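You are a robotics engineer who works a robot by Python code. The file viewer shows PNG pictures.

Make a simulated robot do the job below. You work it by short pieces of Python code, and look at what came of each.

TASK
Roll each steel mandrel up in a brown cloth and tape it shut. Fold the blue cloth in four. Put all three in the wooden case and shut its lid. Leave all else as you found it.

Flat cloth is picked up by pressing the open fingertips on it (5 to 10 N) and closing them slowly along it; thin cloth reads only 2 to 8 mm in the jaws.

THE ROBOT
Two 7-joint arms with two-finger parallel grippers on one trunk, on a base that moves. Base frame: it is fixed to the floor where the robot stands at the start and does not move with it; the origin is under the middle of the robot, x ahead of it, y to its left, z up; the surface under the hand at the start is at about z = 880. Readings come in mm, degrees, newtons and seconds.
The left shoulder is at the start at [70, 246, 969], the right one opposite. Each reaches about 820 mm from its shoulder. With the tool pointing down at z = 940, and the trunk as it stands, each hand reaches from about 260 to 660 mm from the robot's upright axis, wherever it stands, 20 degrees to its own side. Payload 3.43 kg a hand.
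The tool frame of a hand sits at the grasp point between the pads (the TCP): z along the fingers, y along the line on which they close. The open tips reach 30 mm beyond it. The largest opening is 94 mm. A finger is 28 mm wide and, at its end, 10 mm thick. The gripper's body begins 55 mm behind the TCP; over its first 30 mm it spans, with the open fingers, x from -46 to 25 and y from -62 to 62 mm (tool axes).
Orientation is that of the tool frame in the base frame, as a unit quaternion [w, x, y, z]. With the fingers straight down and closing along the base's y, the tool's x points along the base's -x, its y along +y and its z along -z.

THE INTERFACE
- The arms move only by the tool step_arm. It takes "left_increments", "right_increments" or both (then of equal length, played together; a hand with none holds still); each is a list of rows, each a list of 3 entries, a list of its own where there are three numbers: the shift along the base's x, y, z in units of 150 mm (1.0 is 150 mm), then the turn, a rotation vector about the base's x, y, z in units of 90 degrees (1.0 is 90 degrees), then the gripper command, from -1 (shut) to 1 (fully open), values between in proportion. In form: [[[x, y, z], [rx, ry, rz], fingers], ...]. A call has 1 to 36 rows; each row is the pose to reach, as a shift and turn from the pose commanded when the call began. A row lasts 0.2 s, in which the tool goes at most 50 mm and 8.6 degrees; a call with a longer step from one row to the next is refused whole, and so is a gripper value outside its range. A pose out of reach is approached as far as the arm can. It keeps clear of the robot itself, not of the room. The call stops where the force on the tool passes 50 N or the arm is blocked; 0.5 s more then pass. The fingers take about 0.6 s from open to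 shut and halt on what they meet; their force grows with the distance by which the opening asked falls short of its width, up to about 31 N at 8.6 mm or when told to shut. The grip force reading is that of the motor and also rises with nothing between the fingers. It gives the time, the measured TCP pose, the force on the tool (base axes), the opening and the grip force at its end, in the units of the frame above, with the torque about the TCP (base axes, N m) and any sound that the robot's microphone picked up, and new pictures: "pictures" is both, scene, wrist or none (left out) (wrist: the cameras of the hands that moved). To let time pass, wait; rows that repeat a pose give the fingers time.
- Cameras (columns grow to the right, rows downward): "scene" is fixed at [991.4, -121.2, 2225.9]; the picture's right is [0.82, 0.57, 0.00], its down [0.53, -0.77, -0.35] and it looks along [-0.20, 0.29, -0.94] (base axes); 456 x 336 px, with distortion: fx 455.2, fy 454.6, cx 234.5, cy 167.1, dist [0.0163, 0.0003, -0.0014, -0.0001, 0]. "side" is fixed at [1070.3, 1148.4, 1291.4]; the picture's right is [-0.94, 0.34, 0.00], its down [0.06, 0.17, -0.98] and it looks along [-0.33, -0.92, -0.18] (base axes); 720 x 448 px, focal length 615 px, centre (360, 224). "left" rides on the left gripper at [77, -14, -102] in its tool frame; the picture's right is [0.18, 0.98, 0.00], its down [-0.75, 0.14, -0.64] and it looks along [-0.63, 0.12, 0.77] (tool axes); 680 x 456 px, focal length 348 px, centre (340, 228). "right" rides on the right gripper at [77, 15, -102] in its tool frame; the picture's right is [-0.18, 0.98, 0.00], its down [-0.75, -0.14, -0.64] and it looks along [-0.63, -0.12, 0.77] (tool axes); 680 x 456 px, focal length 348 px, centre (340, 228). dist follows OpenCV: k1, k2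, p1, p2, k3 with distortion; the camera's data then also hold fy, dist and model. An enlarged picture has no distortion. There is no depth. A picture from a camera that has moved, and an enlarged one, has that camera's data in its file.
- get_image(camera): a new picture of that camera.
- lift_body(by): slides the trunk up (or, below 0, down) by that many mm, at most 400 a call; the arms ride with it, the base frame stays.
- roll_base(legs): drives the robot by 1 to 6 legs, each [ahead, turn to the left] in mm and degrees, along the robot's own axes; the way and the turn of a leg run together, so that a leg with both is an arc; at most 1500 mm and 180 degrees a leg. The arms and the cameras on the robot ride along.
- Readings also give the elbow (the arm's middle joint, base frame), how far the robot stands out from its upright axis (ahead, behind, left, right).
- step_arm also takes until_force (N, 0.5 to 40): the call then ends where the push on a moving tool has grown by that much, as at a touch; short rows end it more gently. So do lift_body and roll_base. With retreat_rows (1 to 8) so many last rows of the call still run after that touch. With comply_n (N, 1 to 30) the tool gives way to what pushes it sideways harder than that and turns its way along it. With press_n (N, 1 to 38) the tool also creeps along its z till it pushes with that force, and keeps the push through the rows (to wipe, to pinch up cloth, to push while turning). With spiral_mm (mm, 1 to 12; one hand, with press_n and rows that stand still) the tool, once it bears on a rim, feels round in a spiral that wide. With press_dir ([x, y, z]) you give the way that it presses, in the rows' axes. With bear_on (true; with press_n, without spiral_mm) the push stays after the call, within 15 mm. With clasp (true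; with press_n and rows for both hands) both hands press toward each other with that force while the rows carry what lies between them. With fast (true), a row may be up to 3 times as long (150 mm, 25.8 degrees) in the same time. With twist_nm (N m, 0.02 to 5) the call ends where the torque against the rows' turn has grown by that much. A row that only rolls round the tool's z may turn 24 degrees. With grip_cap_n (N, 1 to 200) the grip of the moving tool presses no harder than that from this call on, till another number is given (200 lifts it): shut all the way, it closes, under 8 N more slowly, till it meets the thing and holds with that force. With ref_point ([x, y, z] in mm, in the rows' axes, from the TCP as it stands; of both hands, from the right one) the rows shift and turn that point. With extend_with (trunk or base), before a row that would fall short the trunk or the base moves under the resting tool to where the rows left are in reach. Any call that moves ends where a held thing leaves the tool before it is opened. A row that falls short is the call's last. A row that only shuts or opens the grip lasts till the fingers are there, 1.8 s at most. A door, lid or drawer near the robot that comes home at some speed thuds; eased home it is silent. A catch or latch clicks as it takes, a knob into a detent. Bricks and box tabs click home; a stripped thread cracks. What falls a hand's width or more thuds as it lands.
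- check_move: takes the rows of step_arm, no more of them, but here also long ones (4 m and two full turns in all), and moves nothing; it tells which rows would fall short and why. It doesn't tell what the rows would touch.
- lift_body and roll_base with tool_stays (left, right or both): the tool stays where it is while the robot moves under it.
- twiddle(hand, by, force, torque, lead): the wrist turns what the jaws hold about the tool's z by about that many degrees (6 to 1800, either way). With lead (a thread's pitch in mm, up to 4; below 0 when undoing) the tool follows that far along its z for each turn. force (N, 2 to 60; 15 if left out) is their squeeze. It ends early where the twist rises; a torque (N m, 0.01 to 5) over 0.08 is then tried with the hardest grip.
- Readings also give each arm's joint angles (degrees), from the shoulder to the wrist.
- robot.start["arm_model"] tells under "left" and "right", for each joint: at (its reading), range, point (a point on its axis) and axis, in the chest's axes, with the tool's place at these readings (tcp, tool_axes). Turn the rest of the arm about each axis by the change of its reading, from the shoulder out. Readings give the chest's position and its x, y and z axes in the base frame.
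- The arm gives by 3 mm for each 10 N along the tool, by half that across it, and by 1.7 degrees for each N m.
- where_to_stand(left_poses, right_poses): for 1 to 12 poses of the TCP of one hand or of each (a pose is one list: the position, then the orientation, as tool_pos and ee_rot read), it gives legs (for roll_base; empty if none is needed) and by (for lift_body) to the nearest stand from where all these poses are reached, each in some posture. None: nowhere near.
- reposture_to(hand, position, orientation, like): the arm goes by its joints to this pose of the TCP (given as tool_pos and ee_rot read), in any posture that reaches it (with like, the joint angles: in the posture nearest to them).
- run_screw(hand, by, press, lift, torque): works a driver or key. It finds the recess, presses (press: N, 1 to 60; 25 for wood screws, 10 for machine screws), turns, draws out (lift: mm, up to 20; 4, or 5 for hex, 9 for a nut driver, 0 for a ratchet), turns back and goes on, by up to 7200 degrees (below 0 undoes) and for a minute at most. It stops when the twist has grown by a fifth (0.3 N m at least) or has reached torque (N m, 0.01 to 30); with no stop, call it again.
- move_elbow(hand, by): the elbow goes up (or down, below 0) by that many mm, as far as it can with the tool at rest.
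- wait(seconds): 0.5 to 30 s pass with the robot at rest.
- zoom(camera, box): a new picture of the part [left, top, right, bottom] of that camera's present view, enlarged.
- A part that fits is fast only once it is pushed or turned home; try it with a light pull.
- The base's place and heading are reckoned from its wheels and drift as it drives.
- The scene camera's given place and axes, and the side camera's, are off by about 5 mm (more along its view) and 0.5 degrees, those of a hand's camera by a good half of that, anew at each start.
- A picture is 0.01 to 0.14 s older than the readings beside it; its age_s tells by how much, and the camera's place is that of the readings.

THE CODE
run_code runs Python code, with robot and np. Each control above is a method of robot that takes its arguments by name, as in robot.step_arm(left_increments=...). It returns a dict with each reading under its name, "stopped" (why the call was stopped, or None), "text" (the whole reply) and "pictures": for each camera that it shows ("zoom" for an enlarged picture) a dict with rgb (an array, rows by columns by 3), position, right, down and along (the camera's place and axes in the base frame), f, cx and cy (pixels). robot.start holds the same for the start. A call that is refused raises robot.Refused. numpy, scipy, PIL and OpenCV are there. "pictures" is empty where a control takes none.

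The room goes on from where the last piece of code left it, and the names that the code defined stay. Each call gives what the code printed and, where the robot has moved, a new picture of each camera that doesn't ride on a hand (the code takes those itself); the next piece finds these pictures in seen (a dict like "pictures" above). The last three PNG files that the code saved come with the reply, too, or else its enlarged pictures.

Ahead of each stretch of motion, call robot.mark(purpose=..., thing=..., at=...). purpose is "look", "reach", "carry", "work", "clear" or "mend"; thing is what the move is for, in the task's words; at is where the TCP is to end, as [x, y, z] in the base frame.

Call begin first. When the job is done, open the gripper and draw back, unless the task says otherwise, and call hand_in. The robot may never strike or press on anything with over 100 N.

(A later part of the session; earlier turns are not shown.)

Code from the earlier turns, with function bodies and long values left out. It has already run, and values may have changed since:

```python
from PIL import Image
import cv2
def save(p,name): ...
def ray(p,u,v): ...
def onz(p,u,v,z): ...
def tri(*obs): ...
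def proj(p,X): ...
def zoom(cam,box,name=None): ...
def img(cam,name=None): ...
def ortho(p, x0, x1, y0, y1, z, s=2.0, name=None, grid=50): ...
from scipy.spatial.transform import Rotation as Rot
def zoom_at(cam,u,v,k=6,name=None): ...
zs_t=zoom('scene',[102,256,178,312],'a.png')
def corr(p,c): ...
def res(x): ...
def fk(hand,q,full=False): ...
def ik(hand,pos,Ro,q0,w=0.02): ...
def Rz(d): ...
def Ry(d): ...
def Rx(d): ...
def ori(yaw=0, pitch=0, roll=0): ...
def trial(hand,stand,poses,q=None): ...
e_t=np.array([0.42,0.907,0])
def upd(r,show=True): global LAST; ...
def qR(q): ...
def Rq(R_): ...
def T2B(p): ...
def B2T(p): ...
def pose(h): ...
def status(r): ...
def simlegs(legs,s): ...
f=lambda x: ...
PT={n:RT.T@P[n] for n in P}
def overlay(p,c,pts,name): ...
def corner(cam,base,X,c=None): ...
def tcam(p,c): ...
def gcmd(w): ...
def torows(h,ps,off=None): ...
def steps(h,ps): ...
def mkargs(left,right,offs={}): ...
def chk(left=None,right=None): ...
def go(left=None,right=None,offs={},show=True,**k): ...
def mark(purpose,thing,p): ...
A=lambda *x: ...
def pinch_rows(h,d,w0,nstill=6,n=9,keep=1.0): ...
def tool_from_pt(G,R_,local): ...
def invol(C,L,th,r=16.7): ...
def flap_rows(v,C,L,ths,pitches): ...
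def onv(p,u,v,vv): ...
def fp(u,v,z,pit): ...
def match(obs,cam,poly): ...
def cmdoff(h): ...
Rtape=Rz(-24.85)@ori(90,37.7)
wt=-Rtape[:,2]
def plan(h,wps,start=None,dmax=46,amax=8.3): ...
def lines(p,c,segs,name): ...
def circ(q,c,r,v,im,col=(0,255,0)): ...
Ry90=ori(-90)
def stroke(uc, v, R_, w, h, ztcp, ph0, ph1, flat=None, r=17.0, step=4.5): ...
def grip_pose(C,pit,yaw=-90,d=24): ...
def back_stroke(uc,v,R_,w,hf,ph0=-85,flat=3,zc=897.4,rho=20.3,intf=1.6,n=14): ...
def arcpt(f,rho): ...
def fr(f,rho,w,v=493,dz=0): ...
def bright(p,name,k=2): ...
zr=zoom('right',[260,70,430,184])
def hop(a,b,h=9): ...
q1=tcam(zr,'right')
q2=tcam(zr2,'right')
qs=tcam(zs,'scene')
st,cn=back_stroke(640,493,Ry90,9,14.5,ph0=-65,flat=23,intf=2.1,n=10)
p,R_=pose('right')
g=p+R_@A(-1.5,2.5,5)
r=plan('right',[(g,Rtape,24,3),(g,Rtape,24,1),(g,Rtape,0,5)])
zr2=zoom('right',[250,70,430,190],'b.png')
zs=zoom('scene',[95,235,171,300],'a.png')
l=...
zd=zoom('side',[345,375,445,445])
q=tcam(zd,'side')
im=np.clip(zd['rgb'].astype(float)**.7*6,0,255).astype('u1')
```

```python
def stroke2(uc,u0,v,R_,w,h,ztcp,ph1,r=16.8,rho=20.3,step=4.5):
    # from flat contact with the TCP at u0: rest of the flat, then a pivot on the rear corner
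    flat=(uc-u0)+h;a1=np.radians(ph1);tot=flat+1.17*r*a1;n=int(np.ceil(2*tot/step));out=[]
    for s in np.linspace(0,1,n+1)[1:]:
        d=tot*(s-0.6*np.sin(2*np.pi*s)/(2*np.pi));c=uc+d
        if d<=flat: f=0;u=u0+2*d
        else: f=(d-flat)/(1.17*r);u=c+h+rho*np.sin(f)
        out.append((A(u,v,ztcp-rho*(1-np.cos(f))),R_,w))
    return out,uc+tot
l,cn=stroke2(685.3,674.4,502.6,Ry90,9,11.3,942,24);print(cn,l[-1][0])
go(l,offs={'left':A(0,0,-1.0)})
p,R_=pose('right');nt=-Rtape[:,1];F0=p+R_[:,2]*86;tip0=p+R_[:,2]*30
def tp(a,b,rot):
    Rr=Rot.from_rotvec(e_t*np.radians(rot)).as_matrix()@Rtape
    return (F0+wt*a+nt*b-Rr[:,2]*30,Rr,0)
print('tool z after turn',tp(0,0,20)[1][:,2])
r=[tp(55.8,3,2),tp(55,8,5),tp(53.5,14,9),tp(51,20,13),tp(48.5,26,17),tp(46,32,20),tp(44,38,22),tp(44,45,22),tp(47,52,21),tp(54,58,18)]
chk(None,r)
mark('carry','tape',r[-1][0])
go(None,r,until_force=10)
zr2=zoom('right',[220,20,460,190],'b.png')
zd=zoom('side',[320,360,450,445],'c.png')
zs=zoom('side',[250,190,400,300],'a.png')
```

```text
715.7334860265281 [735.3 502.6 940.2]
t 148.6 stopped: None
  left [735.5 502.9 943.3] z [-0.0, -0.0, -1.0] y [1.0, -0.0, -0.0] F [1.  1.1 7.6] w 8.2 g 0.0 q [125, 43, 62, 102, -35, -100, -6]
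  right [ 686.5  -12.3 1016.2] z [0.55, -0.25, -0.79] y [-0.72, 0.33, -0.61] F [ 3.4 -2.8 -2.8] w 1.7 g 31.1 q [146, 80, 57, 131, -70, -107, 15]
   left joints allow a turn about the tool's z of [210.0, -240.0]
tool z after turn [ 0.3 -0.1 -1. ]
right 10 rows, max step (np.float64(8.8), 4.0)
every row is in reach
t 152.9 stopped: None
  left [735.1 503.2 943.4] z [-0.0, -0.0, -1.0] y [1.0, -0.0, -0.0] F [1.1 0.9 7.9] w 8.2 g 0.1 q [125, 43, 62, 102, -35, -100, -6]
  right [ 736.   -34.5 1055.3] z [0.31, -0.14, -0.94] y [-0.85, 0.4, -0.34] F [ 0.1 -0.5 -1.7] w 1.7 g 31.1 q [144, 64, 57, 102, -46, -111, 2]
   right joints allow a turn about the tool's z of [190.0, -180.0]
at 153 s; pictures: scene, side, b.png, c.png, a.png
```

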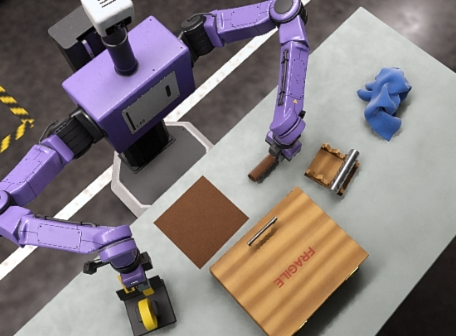

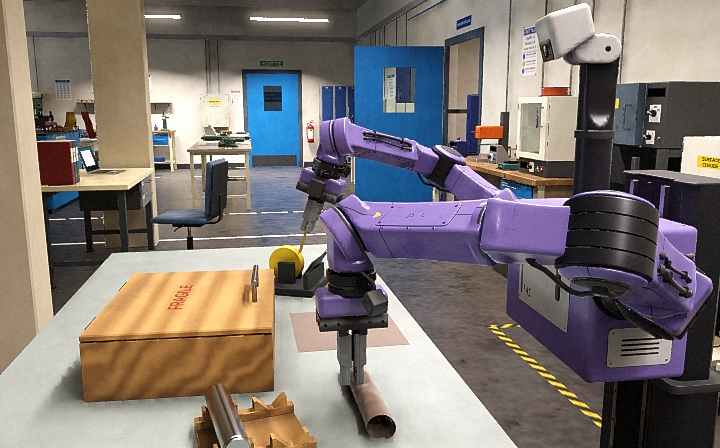

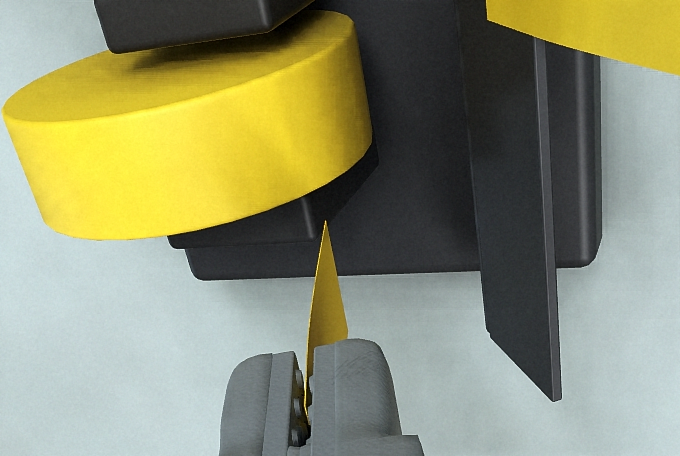

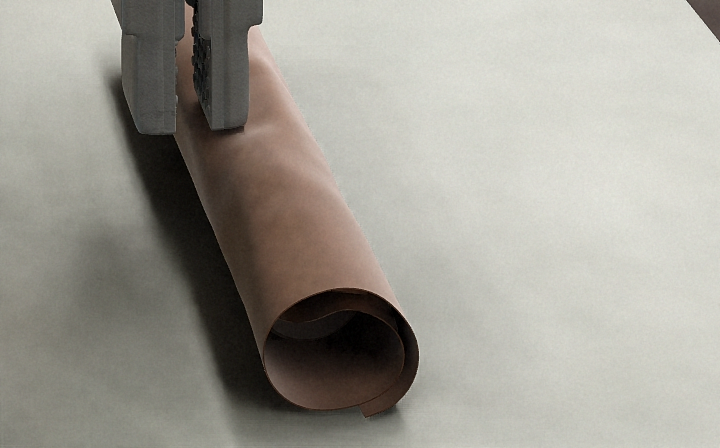

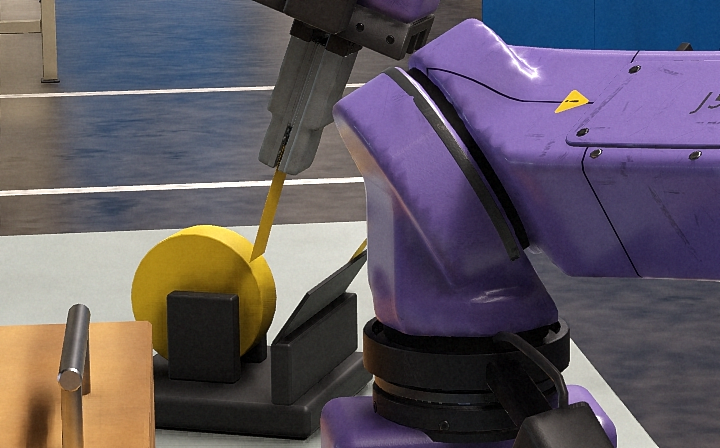

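```python
zd=zoom('side',[335,380,435,448]);q=tcam(zd,'side')
im=np.clip(zd['rgb'].astype(float)**.6*9,0,255).astype('u1');circ(q,(719,897.3),16,566,im)
Image.fromarray(im).save('c.png')
ortho(tcam(img('left'),'left'),680,770,440,600,898,s=4,name='b.png',grid=10)
zs=zoom('scene',[230,125,306,195]);ortho(tcam(zs,'scene'),650,800,370,620,898,s=3.5,name='a.png',grid=20);
```

```text
at 153 s; pictures: c.png, b.png, a.png
```

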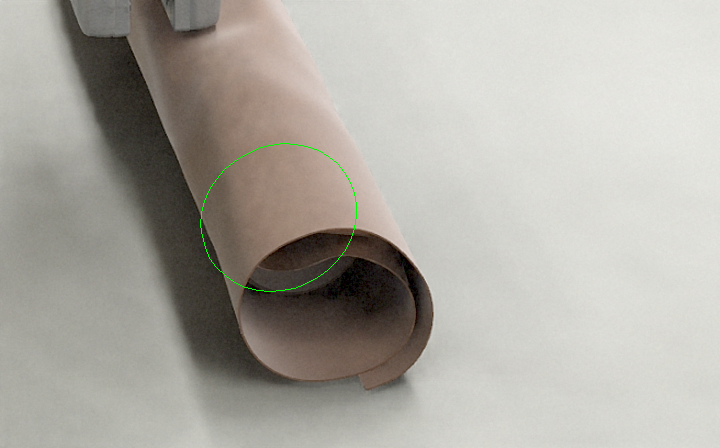

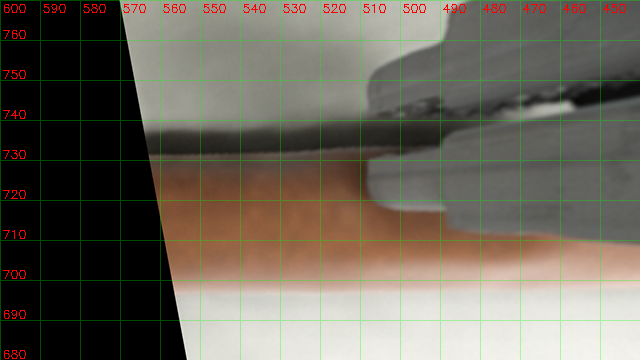

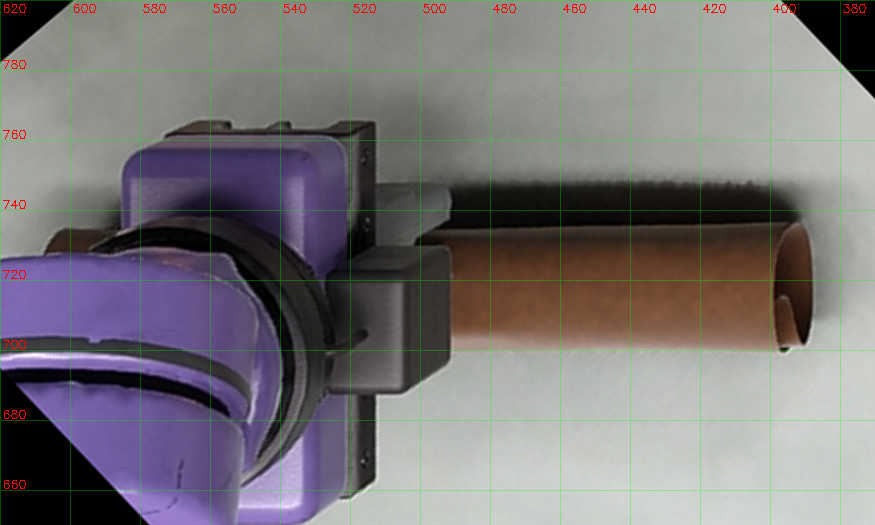

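```python
def cpose(c,v,phi,s,pit,rad=14.3,zc=897.,yaw=-90):
    # finger touching the roll at angle phi (deg, + = far side), at place s along its flat (corner radius 3)
    R_=ori(yaw,pit);z=R_[:,2];yf=A(np.cos(np.radians(pit)),0,np.sin(np.radians(pit)))
    n=A(np.sin(np.radians(phi)),0,np.cos(np.radians(phi)))
    cc=A(c,v,zc)+n*(rad+3)
    return cc-s*yf-27*z,R_
def gstroke(c0,v,ph0,ph1,h=11.5,r=16.8,w=9,rad=14.3,step=4.2,yaw=-90,s1=None):
    a0=np.radians(-ph0);a1=np.radians(ph1);d0=1.17*r*a0;s1=-h if s1 is None else s1;d1=(h-s1)+r*a1;tot=d0+d1;n=int(np.ceil(2*tot/step));out=[]
    for s in np.linspace(0,1,n+1):
        d=tot*(s-0.6*np.sin(2*np.pi*s)/(2*np.pi))
        if d<d0:
            ph=ph0*(1-d/d0);out.append(cpose(c0+d,v,ph,h,0,rad+2.5*(1-np.cos(np.radians(ph))**4),yaw=yaw)+(w,))
        else:
            k=(d-d0)/d1;out.append(cpose(c0+d,v,ph1*k,h-(h-s1)*k,-ph1*k,rad,yaw=yaw)+(w,))
    return out,c0+tot
st,cn=gstroke(716.5,524,-42,22);print(cn,st[0][0],st[-1][0],len(st))
l=[(A(735.5,503,947),Ry90,9),(A(729,506,953),Ry90,9),(A(708,517,953),Ry90,9),(st[0][0]+[-4,0,7],Ry90,9),(st[0][0]+[-2,0,1.5],Ry90,9)]+st
Rt=ori(90,55);zt_=Rt[:,2]
def tape_pose(tip,v,pit): R_=ori(90,pit);return A(tip[0],v,tip[1])-R_[:,2]*30,R_
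r=plan('right',[(A(712,-10,1100),None,0,4),(A(660,250,1060),Rz(-8)@ori(90,40),0,10),tape_pose((690,985),470,55)+(0,12)])
chk(l,r)
mark('work','steel mandrel in brown cloth',l[-1][0])
go(l,r,offs={'left':A(0,0,-3.0)})
Lg=img('left','a.png');Rg=img('right','b.png')
zd=zoom('side',[290,330,450,445],'c.png')
```

```text
760.3593374617952 [692.3 524.  938.1] [787.6 524.  933.8] 22
left 27 rows, max step (np.float64(23.7), 2.5)
right 26 rows, max step (np.float64(32.7), 3.5)
every row is in reach
t 158.6 stopped: None
  left [787.8 523.1 938.1] z [-0.38, -0.0, -0.93] y [0.93, 0.01, -0.38] F [ 0.2  0.6 11.7] w 8.9 g 1.6 q [116, 26, 57, 66, -4, -126, -12]
  right [ 664.7  469.7 1002.4] z [0.82, -0.0, -0.58] y [-0.58, -0.0, -0.82] F [ 1.3 -2.  -2.4] w 1.7 g 30.5 q [140, -10, 72, 102, -73, -87, 48]
   left joints allow a turn about the tool's z of [190.0, -220.0]
   right joints allow a turn about the tool's z of [120.0, -220.0]
at 159 s; pictures: scene, side, a.png, b.png, c.png
```

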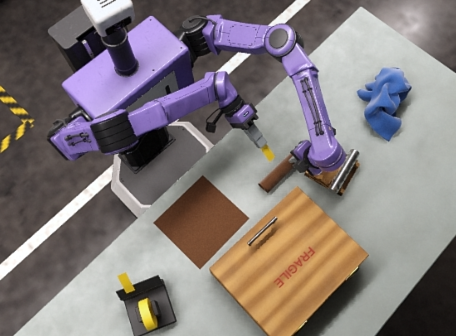

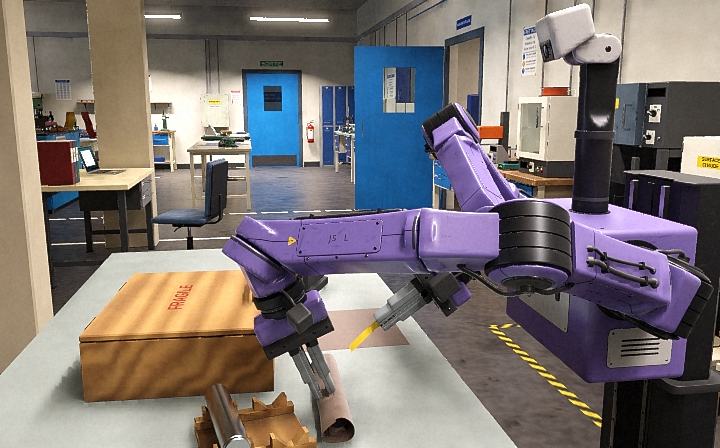

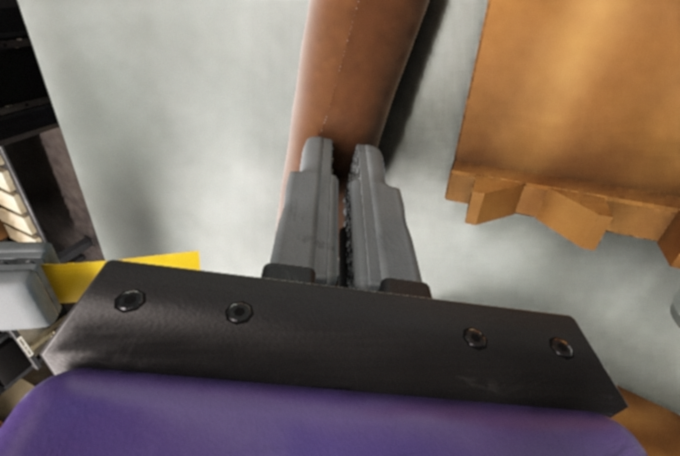

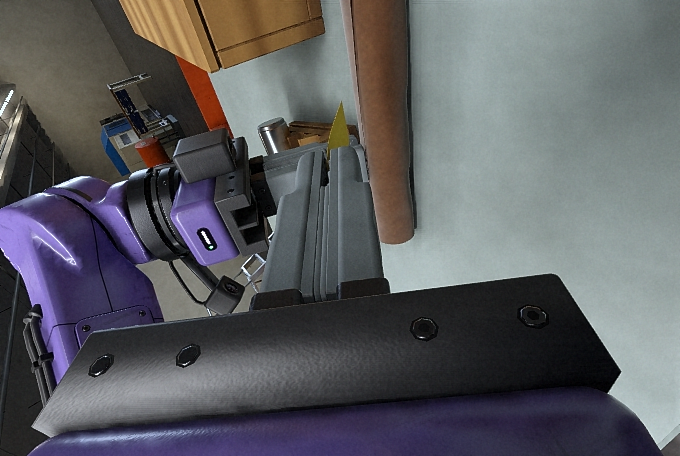

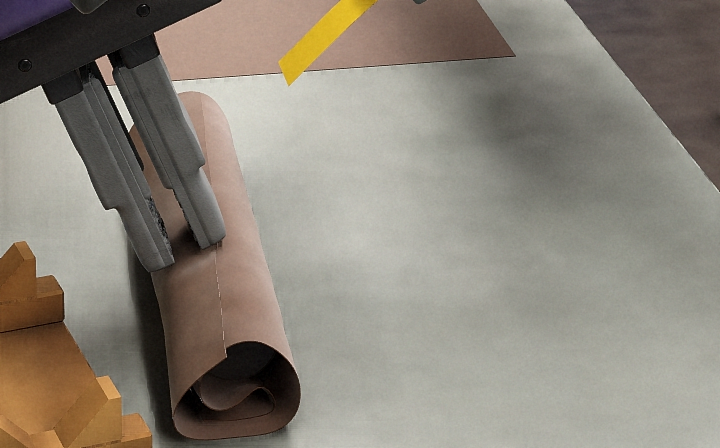

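```python
q=tcam(zd,'side');im=np.clip(zd['rgb'].astype(float)**.6*9,0,255).astype('u1');circ(q,(768,897.3),16,566,im)
Image.fromarray(im).save('c.png')
zs=zoom('scene',[240,130,316,200]);qc=tcam(zs,'scene');o=ortho(qc,700,810,370,560,912,s=4.5,grid=10);Image.fromarray(np.clip(o.astype(float)**.8*3.3,0,255).astype('u1')).save('a.png')
o=ortho(tcam(Lg,'left'),720,810,500,600,912,s=5,grid=10,name='b.png')
ql=tcam(Lg,'left');qr=tcam(Rg,'right')
print('tape tip L',tri((q,289,86),(ql,199,252)),'tape tip R',tri((q,279,63),(qr,341,100)))
print('seam L end',onv(q,226,358,603),'seam at finger',onv(q,219,247,537))
```

```text
tape tip L (array([732.2, 481. , 950.3]), [0.4, 0.4]) tape tip R (array([733. , 456.6, 950.4]), [1.3, 1.3])
seam L end [774.  603.  909.8] seam at finger [766.9 537.  915.8]
at 159 s; pictures: c.png, a.png, b.png
```

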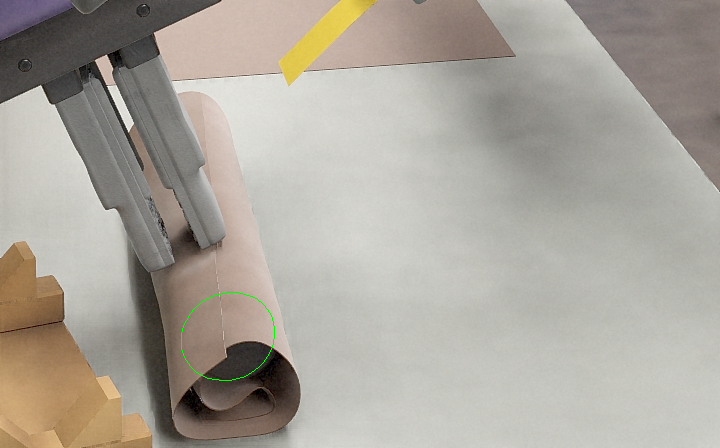

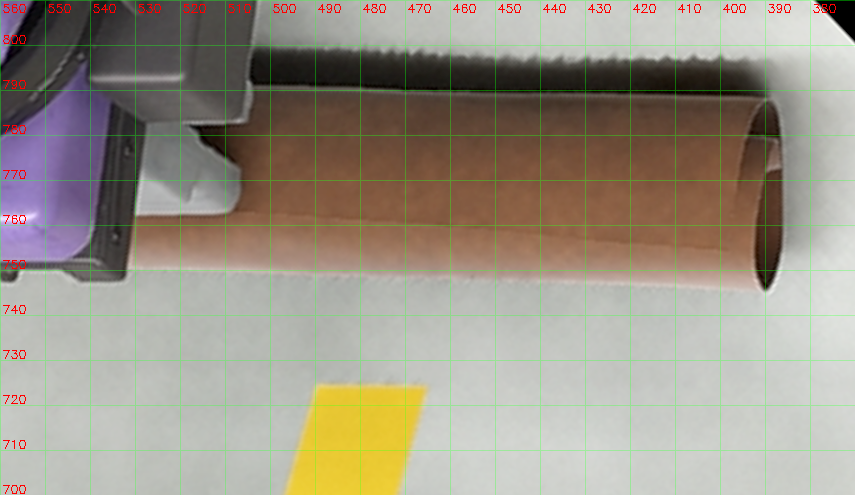

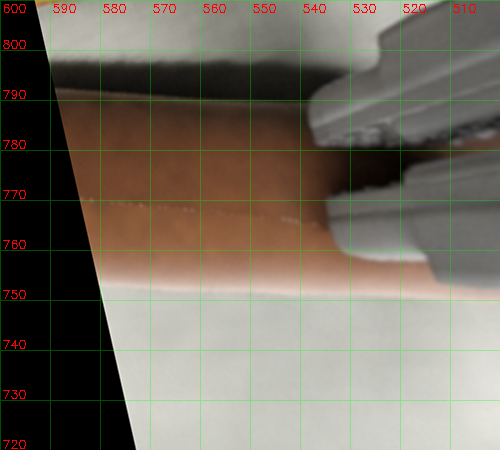

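```python
vt=495
r=plan('right',[tape_pose((738,952),vt-2,55)+(0,5),tape_pose((753.5,936),vt,55)+(0,3),tape_pose((751.5,929),vt,56)+(0,3)])
chk(None,r)
mark('work','tape',r[-1][0])
go(None,r,until_force=5)
Lg=img('left','a.png');Rg=zoom('right',[200,20,500,220],'b.png')
zd=zoom('side',[290,345,420,440],'c.png')
```

```text
right 11 rows, max step (np.float64(16.7), 0.5)
every row is in reach
t 163.2 stopped: None
  left [787.7 523.1 938.1] z [-0.38, -0.0, -0.93] y [0.93, 0.01, -0.38] F [ 0.2  0.2 11.3] w 8.9 g 1.3 q [116, 26, 57, 66, -4, -126, -12]
  right [726.9 494.9 945.7] z [0.83, -0.0, -0.56] y [-0.56, 0.0, -0.83] F [ 0.9 -2.3 -3.8] w 1.7 g 31.1 q [126, -16, 67, 89, -86, -85, 46]
   right joints allow a turn about the tool's z of [90.0, -210.0]
at 163 s; pictures: scene, side, a.png, b.png, c.png
```

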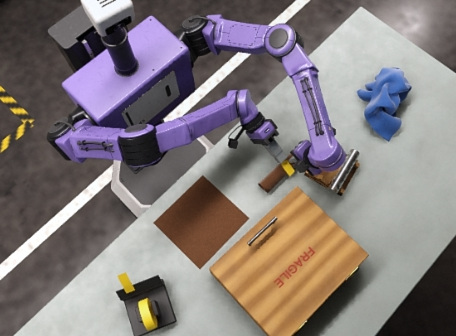

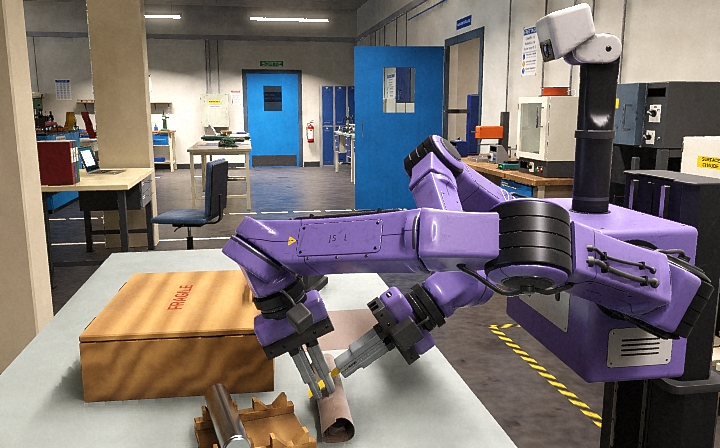

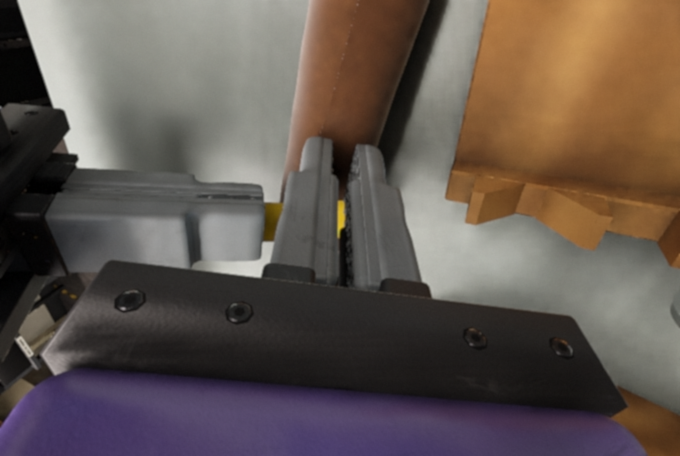

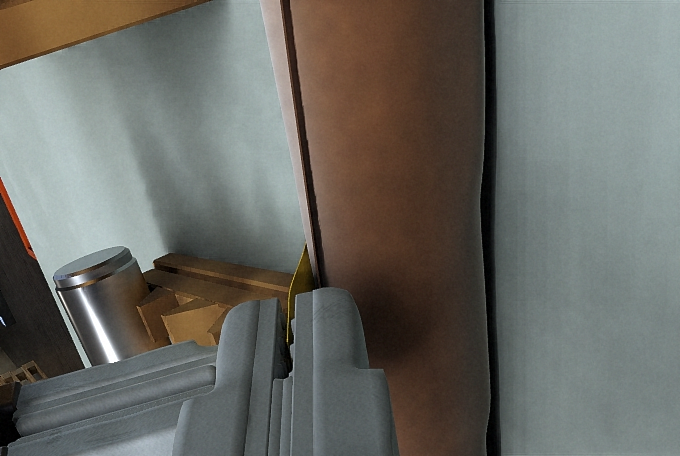

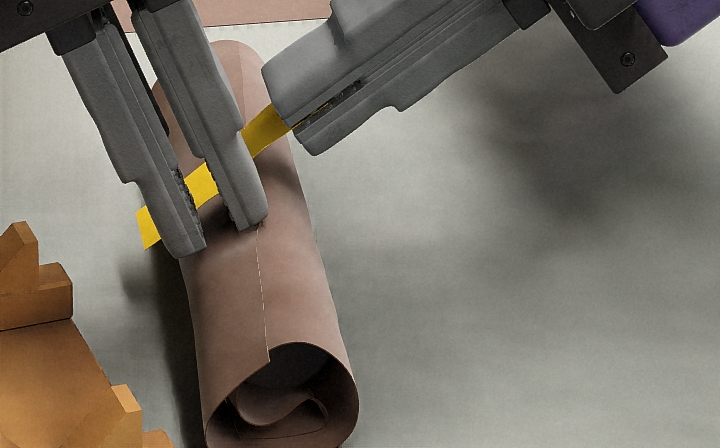

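```python
r=[tape_pose(t,vt,a)+(0,) for t,a in[((749,924),57),((747.6,919.5),58),((747.2,915.5),59),((747.5,912),60),((748.3,909),60),((749.5,906.5),60)]]
go(None,r)
zd1=zoom('side',[290,345,420,440],'b.png')
p,R_=pose('right')
go(None,[(p+R_[:,2]*d_,R_,0) for d_ in(2,4,6,8)],until_force=5)
Rg=zoom('right',[200,20,500,220],'a.png')
zd=zoom('side',[290,345,420,440],'c.png')
```

```text
t 164.7 stopped: None
  left [786.9 523.1 938.3] z [-0.38, -0.0, -0.93] y [0.93, 0.01, -0.38] F [ 1.1  0.8 10.6] w 8.6 g 1.4 q [116, 26, 57, 66, -4, -126, -12]
  right [721.5 495.7 924.7] z [0.87, -0.0, -0.5] y [-0.5, 0.0, -0.87] F [-2.8 -2.8  2.8] w 1.7 g 31.3 q [123, -18, 65, 90, -91, -89, 53]
   right joints allow a turn about the tool's z of [120.0, -220.0]
t 166.0 stopped: stopped in row 4 (right hand): the force on the tool changed by as much as was asked; the commanded pose now lies on the row's line, as far along as the tool got
  left [788.4 523.6 938.6] z [-0.38, -0.0, -0.93] y [0.93, 0.01, -0.38] F [-1.2  0.5  1. ] w 8.2 g 0.5 q [116, 26, 57, 66, -4, -126, -12]
  right [723.  495.7 923.7] z [0.87, 0.0, -0.49] y [-0.49, 0.0, -0.87] F [-0.5 -2.2 -0.4] w 1.7 g 30.4 q [123, -18, 65, 91, -92, -89, 54]
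   right joints allow a turn about the tool's z of [120.0, -220.0]
   stopped in row 4 (right hand) the force on the tool changed by as much as was asked; the commanded pose now lies on the row's line, as far along as the tool got
at 167 s; pictures: scene, side, b.png, a.png, c.png
```

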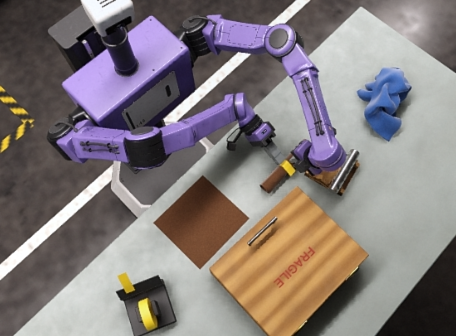

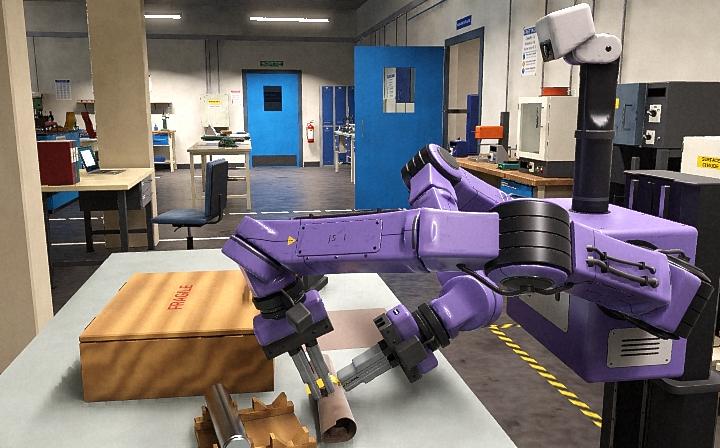

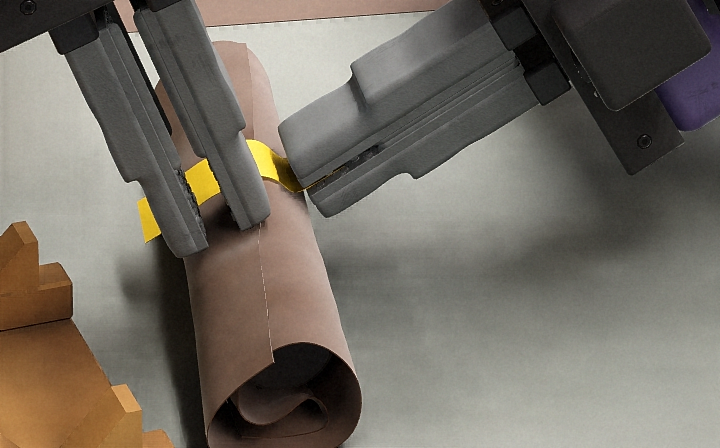

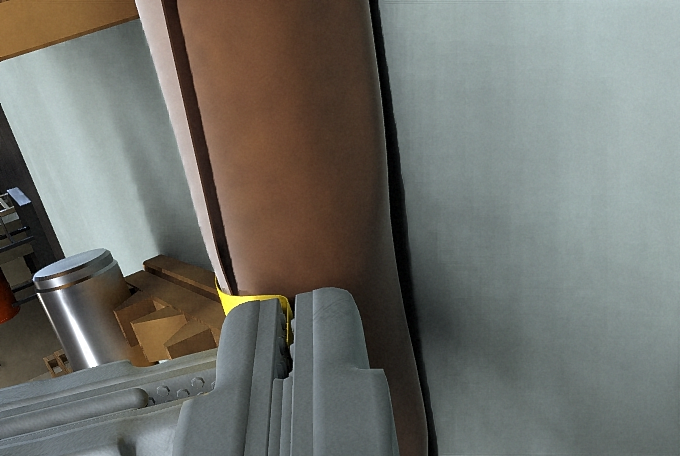

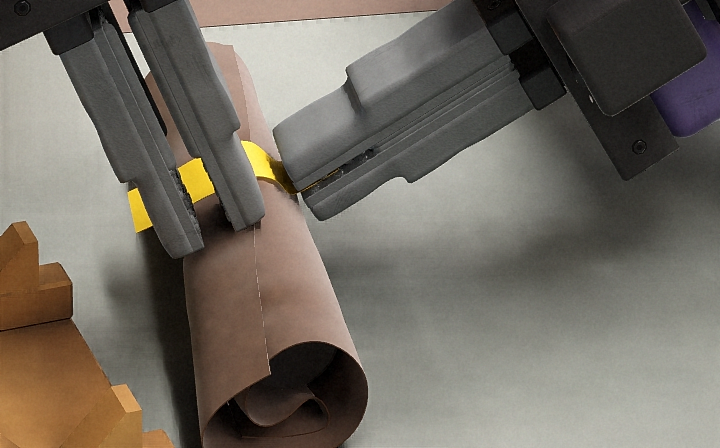

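```python
p,R_=pose('left')
a,Ra=cpose(769.5,496,26,-9,-24,rad=23.5);b,_=cpose(769.5,496,26,-9,-24,rad=19.5)
l=plan('left',[(p-R_[:,2]*6+[1,-2,0],R_,9,2),(a,Ra,9,3),(b,Ra,9,2)])
chk(l)
mark('work','tape',b)
go(l)
p,R_=pose('left')
go([(p,R_,9)]*5,press_n=8)
Rg=zoom('right',[200,20,500,220],'a.png');Lg=img('left','b.png')
zd=zoom('side',[290,345,420,440],'c.png')
```

```text
left 7 rows, max step (np.float64(12.5), 0.9)
every row is in reach
t 171.2 stopped: None
  left [798.7 496.2 937. ] z [-0.4, -0.0, -0.92] y [0.92, 0.0, -0.4] F [-1.2  0.4 -0.6] w 8.2 g 0.2 q [114, 20, 57, 58, 1, -129, -11]
  right [722.4 495.5 922.6] z [0.87, 0.0, -0.5] y [-0.5, 0.0, -0.87] F [-1.4 -1.9  0.4] w 1.7 g 30.5 q [123, -18, 65, 91, -92, -89, 54]
   left joints allow a turn about the tool's z of [190.0, -220.0]
t 172.4 stopped: None
  left [796.3 496.5 934.4] z [-0.4, -0.0, -0.92] y [0.92, 0.0, -0.4] F [2.5 0.5 8.2] w 8.2 g 0.6 q [114, 20, 57, 59, 0, -128, -12]
  right [721.6 495.4 922.5] z [0.87, 0.0, -0.5] y [-0.5, 0.0, -0.87] F [-3.1 -2.4 -0.5] w 1.7 g 31.3 q [123, -18, 65, 91, -92, -89, 54]
   left_mean force [1.31, 0.28, 5.48]
   right_mean force [-2.67, -1.51, -0.18]
   left joints allow a turn about the tool's z of [190.0, -220.0]
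at 173 s; pictures: scene, side, a.png, b.png, c.png
```

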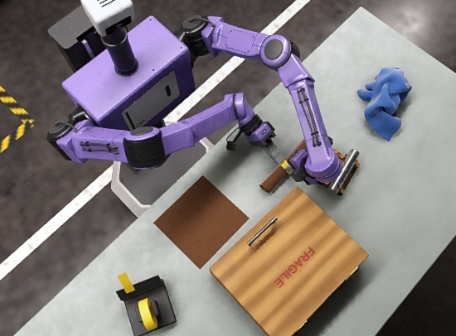

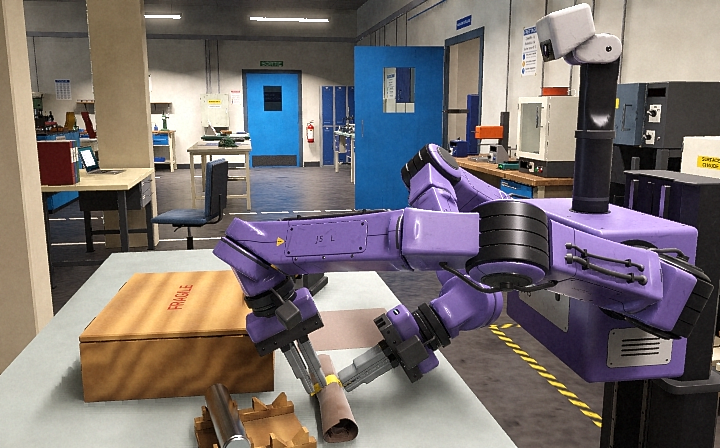

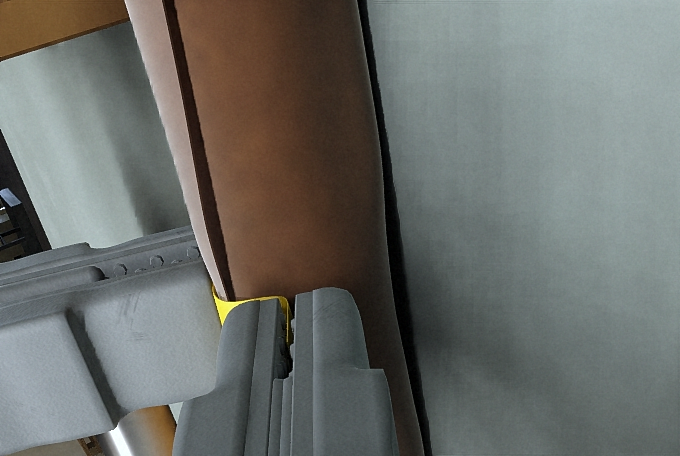

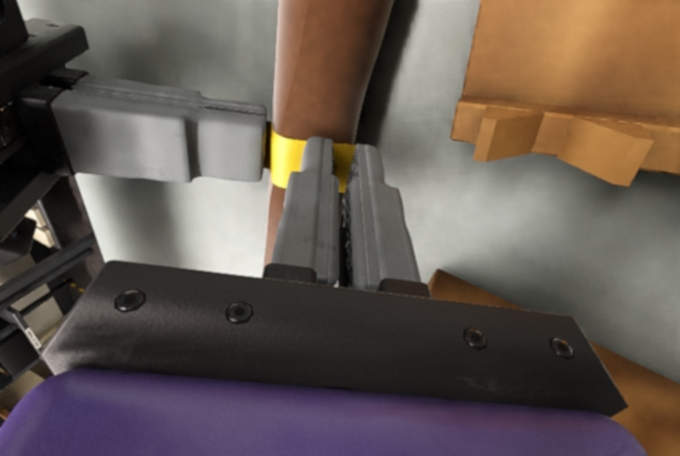

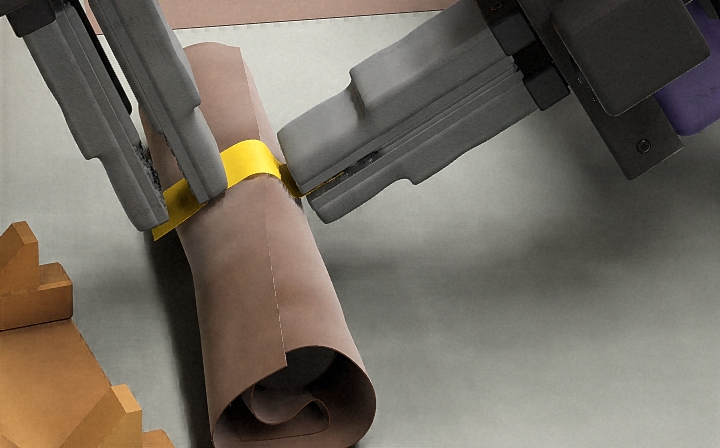

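```python
p,R_=pose('right')
r=[(p-R_[:,2]*1.5,R_,14),(p-R_[:,2]*5,R_,14)]
r+=plan('right',[(p-R_[:,2]*22+[0,0,-4],R_,16,3),(p-R_[:,2]*50+[0,-4,5],R_,20,2)],start=r[-1])
mark('clear','tape',r[-1][0])
go(None,r)
Rg=zoom('right',[200,20,500,220],'a.png');Lg=img('left','b.png')
zd=zoom('side',[290,345,420,440],'c.png')
```

```text
t 174.9 stopped: None
  left [796.4 496.3 933.1] z [-0.4, -0.0, -0.91] y [0.91, 0.0, -0.4] F [0.  0.6 6.2] w 8.6 g 1.0 q [114, 20, 57, 59, 0, -128, -12]
  right [680.2 490.6 951.5] z [0.87, 0.0, -0.5] y [-0.5, 0.0, -0.87] F [ 1.5 -2.9 -3.5] w 18.5 g 0.1 q [129, -16, 70, 98, -85, -94, 58]
   right joints allow a turn about the tool's z of [50.0, -230.0]
at 175 s; pictures: scene, side, a.png, b.png, c.png
```

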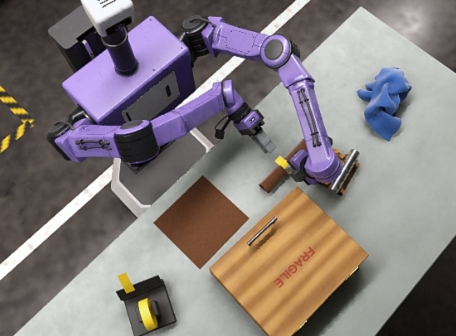

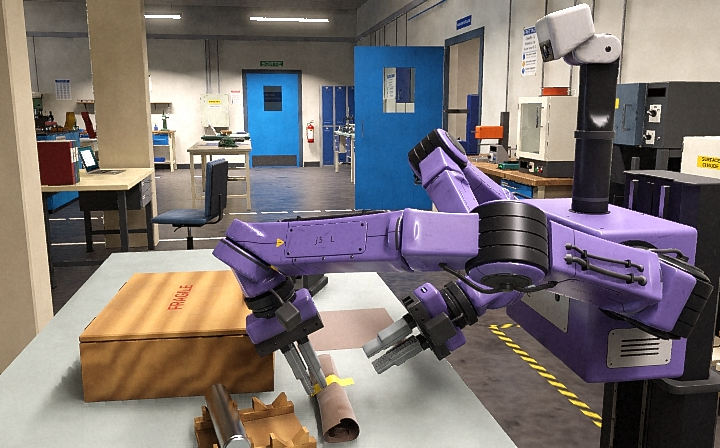

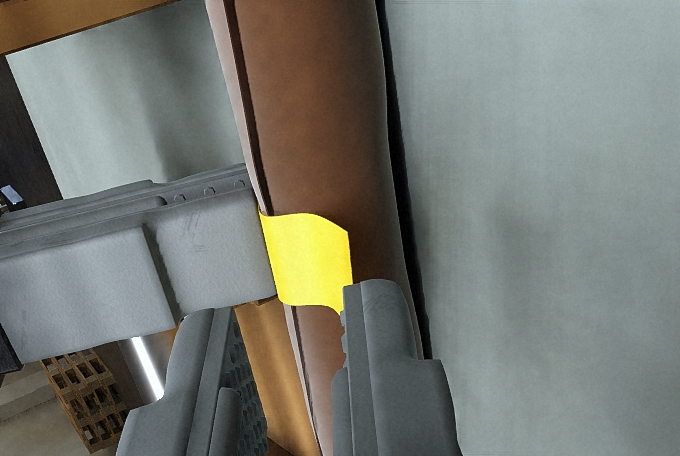

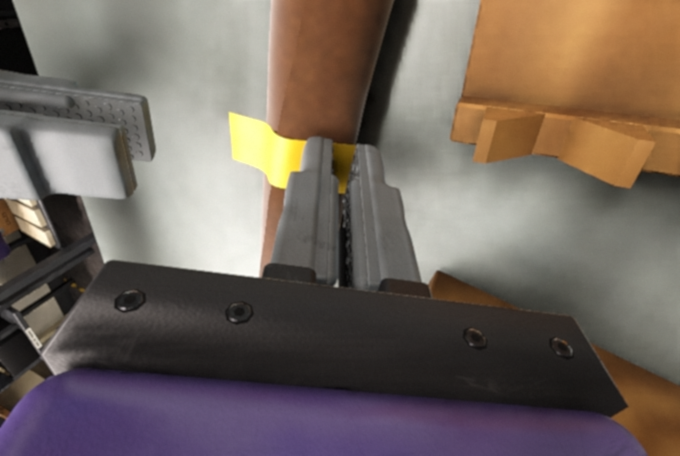

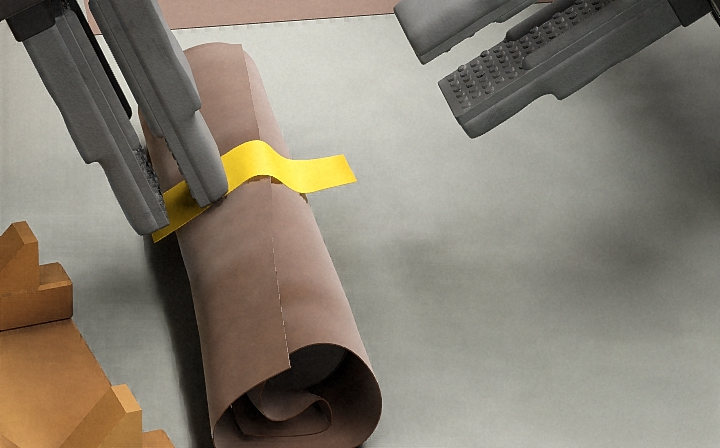

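```python
p,R_=pose('left')
l=plan('left',[(p-R_[:,2]*9,R_,12,2),(A(780,495,958),ori(-90,-11),40,3),(A(768,494.5,951),Ry90,45,3)])
r=plan('right',[(A(630,400,1010),ori(70,42),25,5),(A(585,150,1020),ori(15,8),25,10),(A(590,40,990),ori(0),25,6)])
chk(l,r)
mark('work','tape',A(768,494.5,920))
go(l,r,offs={'left':A(0,0,-1.5)})
Lg=img('left','b.png')
zd=zoom('side',[290,345,420,448],'c.png')
ortho(tcam(Lg,'left'),720,810,450,600,898,s=4,name='a.png',grid=10);
```

```text
left 8 rows, max step (np.float64(11.0), 5.3)
right 21 rows, max step (np.float64(31.1), 7.5)
every row is in reach
t 180.3 stopped: None
  left [767.9 494.  949.6] z [-0.0, 0.0, -1.0] y [1.0, -0.0, -0.0] F [ 0.1  0.6 -1.5] w 45.5 g 0.1 q [125, 36, 60, 93, -32, -99, -11]
  right [589.8  40.6 990. ] z [-0.0, 0.01, -1.0] y [-0.0, 1.0, 0.01] F [-0.2 -0.  -0.1] w 24.4 g 0.0 q [151, 76, 53, 128, -23, -123, 90]
   left joints allow a turn about the tool's z of [210.0, -240.0]
   right joints allow a turn about the tool's z of [90.0, -270.0]
at 180 s; pictures: scene, side, b.png, c.png, a.png
```

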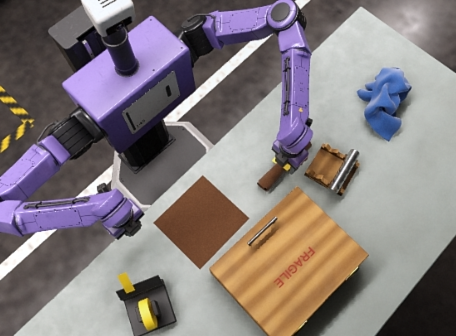

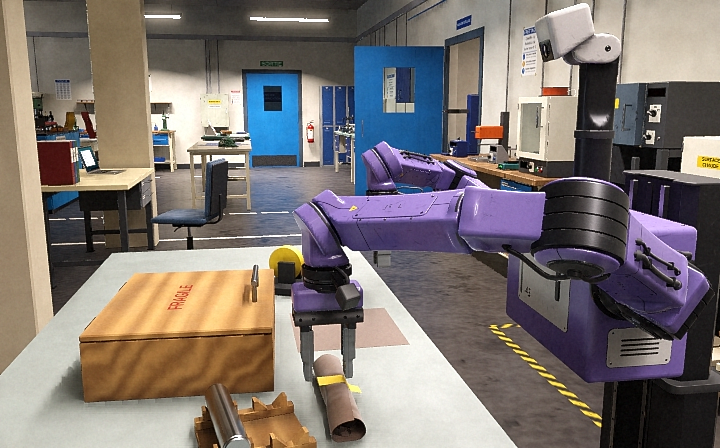

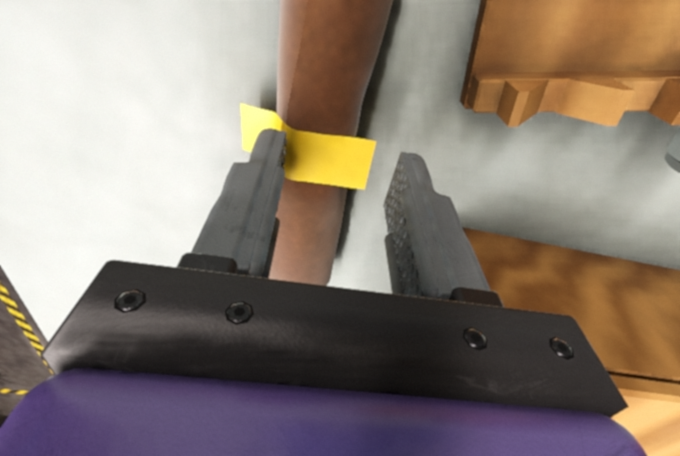

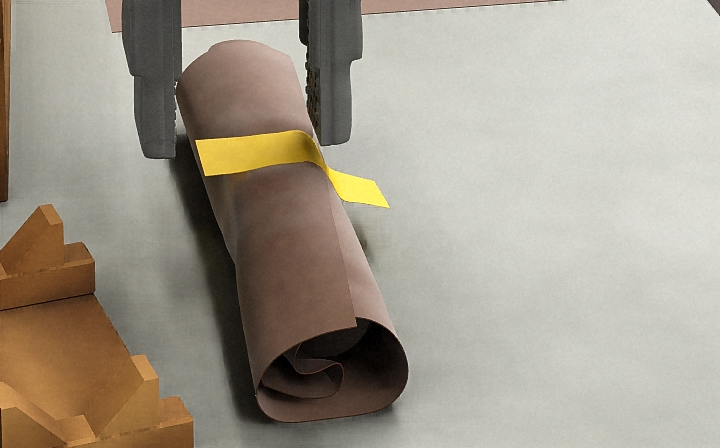

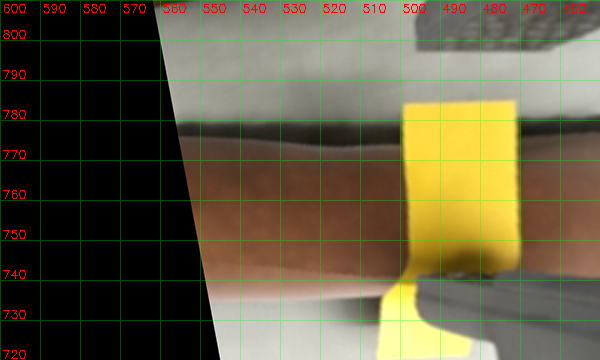

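```python
w=42;vt=494
def fpiv(c,f,rho,dz=0):
    f=np.radians(f);return (A(c+rho*np.sin(f)-3-w/2,vt,897+rho*np.cos(f)-3+30+dz),Ry90,w)
a=fpiv(756.5,0,17.8);a=(a[0]+[-2.5,0,0],Ry90,w)
l=plan('left',[(a[0]+[3,0,7],Ry90,w,3),a+(2,)])
l+=[fpiv(759,0,17.8)]+[fpiv(759+19.7*np.radians(f),f,17.9+f/40) for f in(8,16,24,32)]+[fpiv(770.5,f,20.6) for f in(46,60,75,90)]+[fpiv(770.5,90,20.6,-4)]
e=A(769.5,vt,920)
l+=[(e,Ry90,38),(e,Ry90,0),(e,Ry90,0),(e,Ry90,0)]
chk(l)
go(l)
Lg=img('left','b.png')
zd=zoom('side',[290,345,420,448],'c.png')
```

```text
left 19 rows, max step (np.float64(16.2), 0.1)
every row is in reach
t 184.9 stopped: None
  left [770. 495. 920.] z [0.0, -0.0, -1.0] y [1.0, -0.0, 0.0] F [1.9 1.7 0.4] w 34.0 g 31.5 q [123, 36, 59, 94, -36, -95, -12]
  right [589.9  41.2 990. ] z [-0.0, 0.01, -1.0] y [-0.0, 1.0, 0.01] F [ 0.2 -0.4  0.1] w 24.4 g 0.0 q [151, 76, 53, 128, -23, -123, 90]
   left_mean force [1.93, 1.08, 0.26]
   right_mean force [0.29, -0.2, -0.09]
   left joints allow a turn about the tool's z of [200.0, -240.0]
at 185 s; pictures: scene, side, b.png, c.png
```

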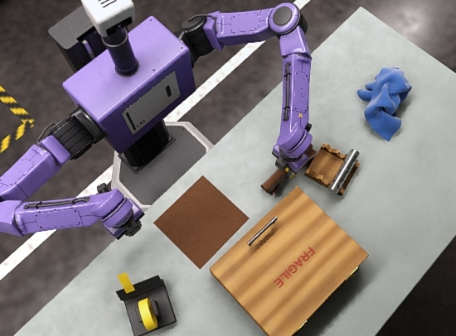

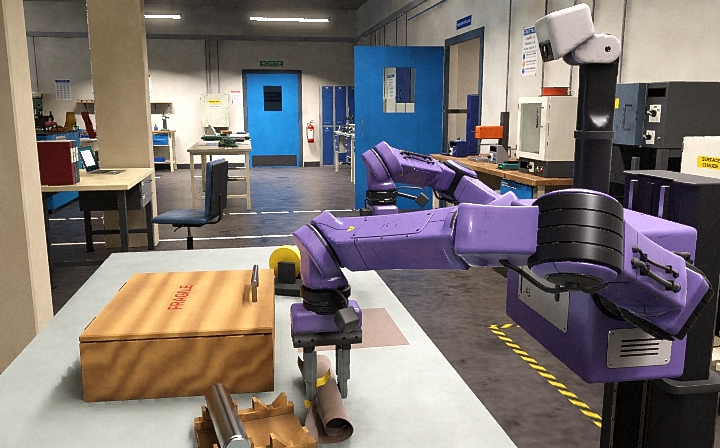

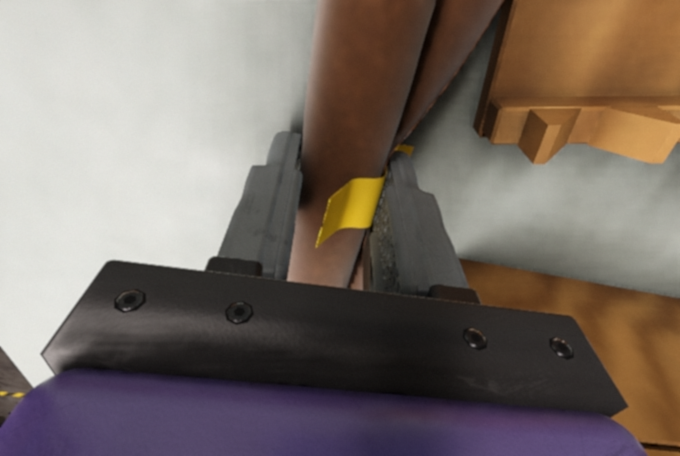

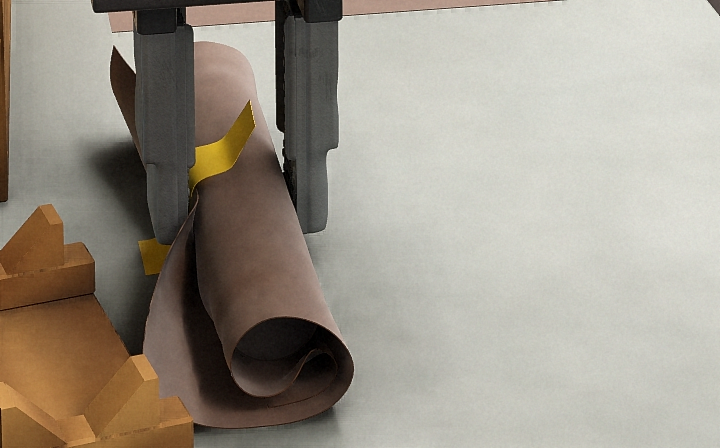

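```python
zs=zoom('scene',[245,130,321,205]);bright(zs,'a.png')
zl=zoom('left',[280,100,460,270]);bright(zl,'b.png',1.2)
zd=zoom('side',[295,360,385,448]);bright(zd,'c.png',1.3)
```

```text
at 185 s; pictures: a.png, b.png, c.png
```

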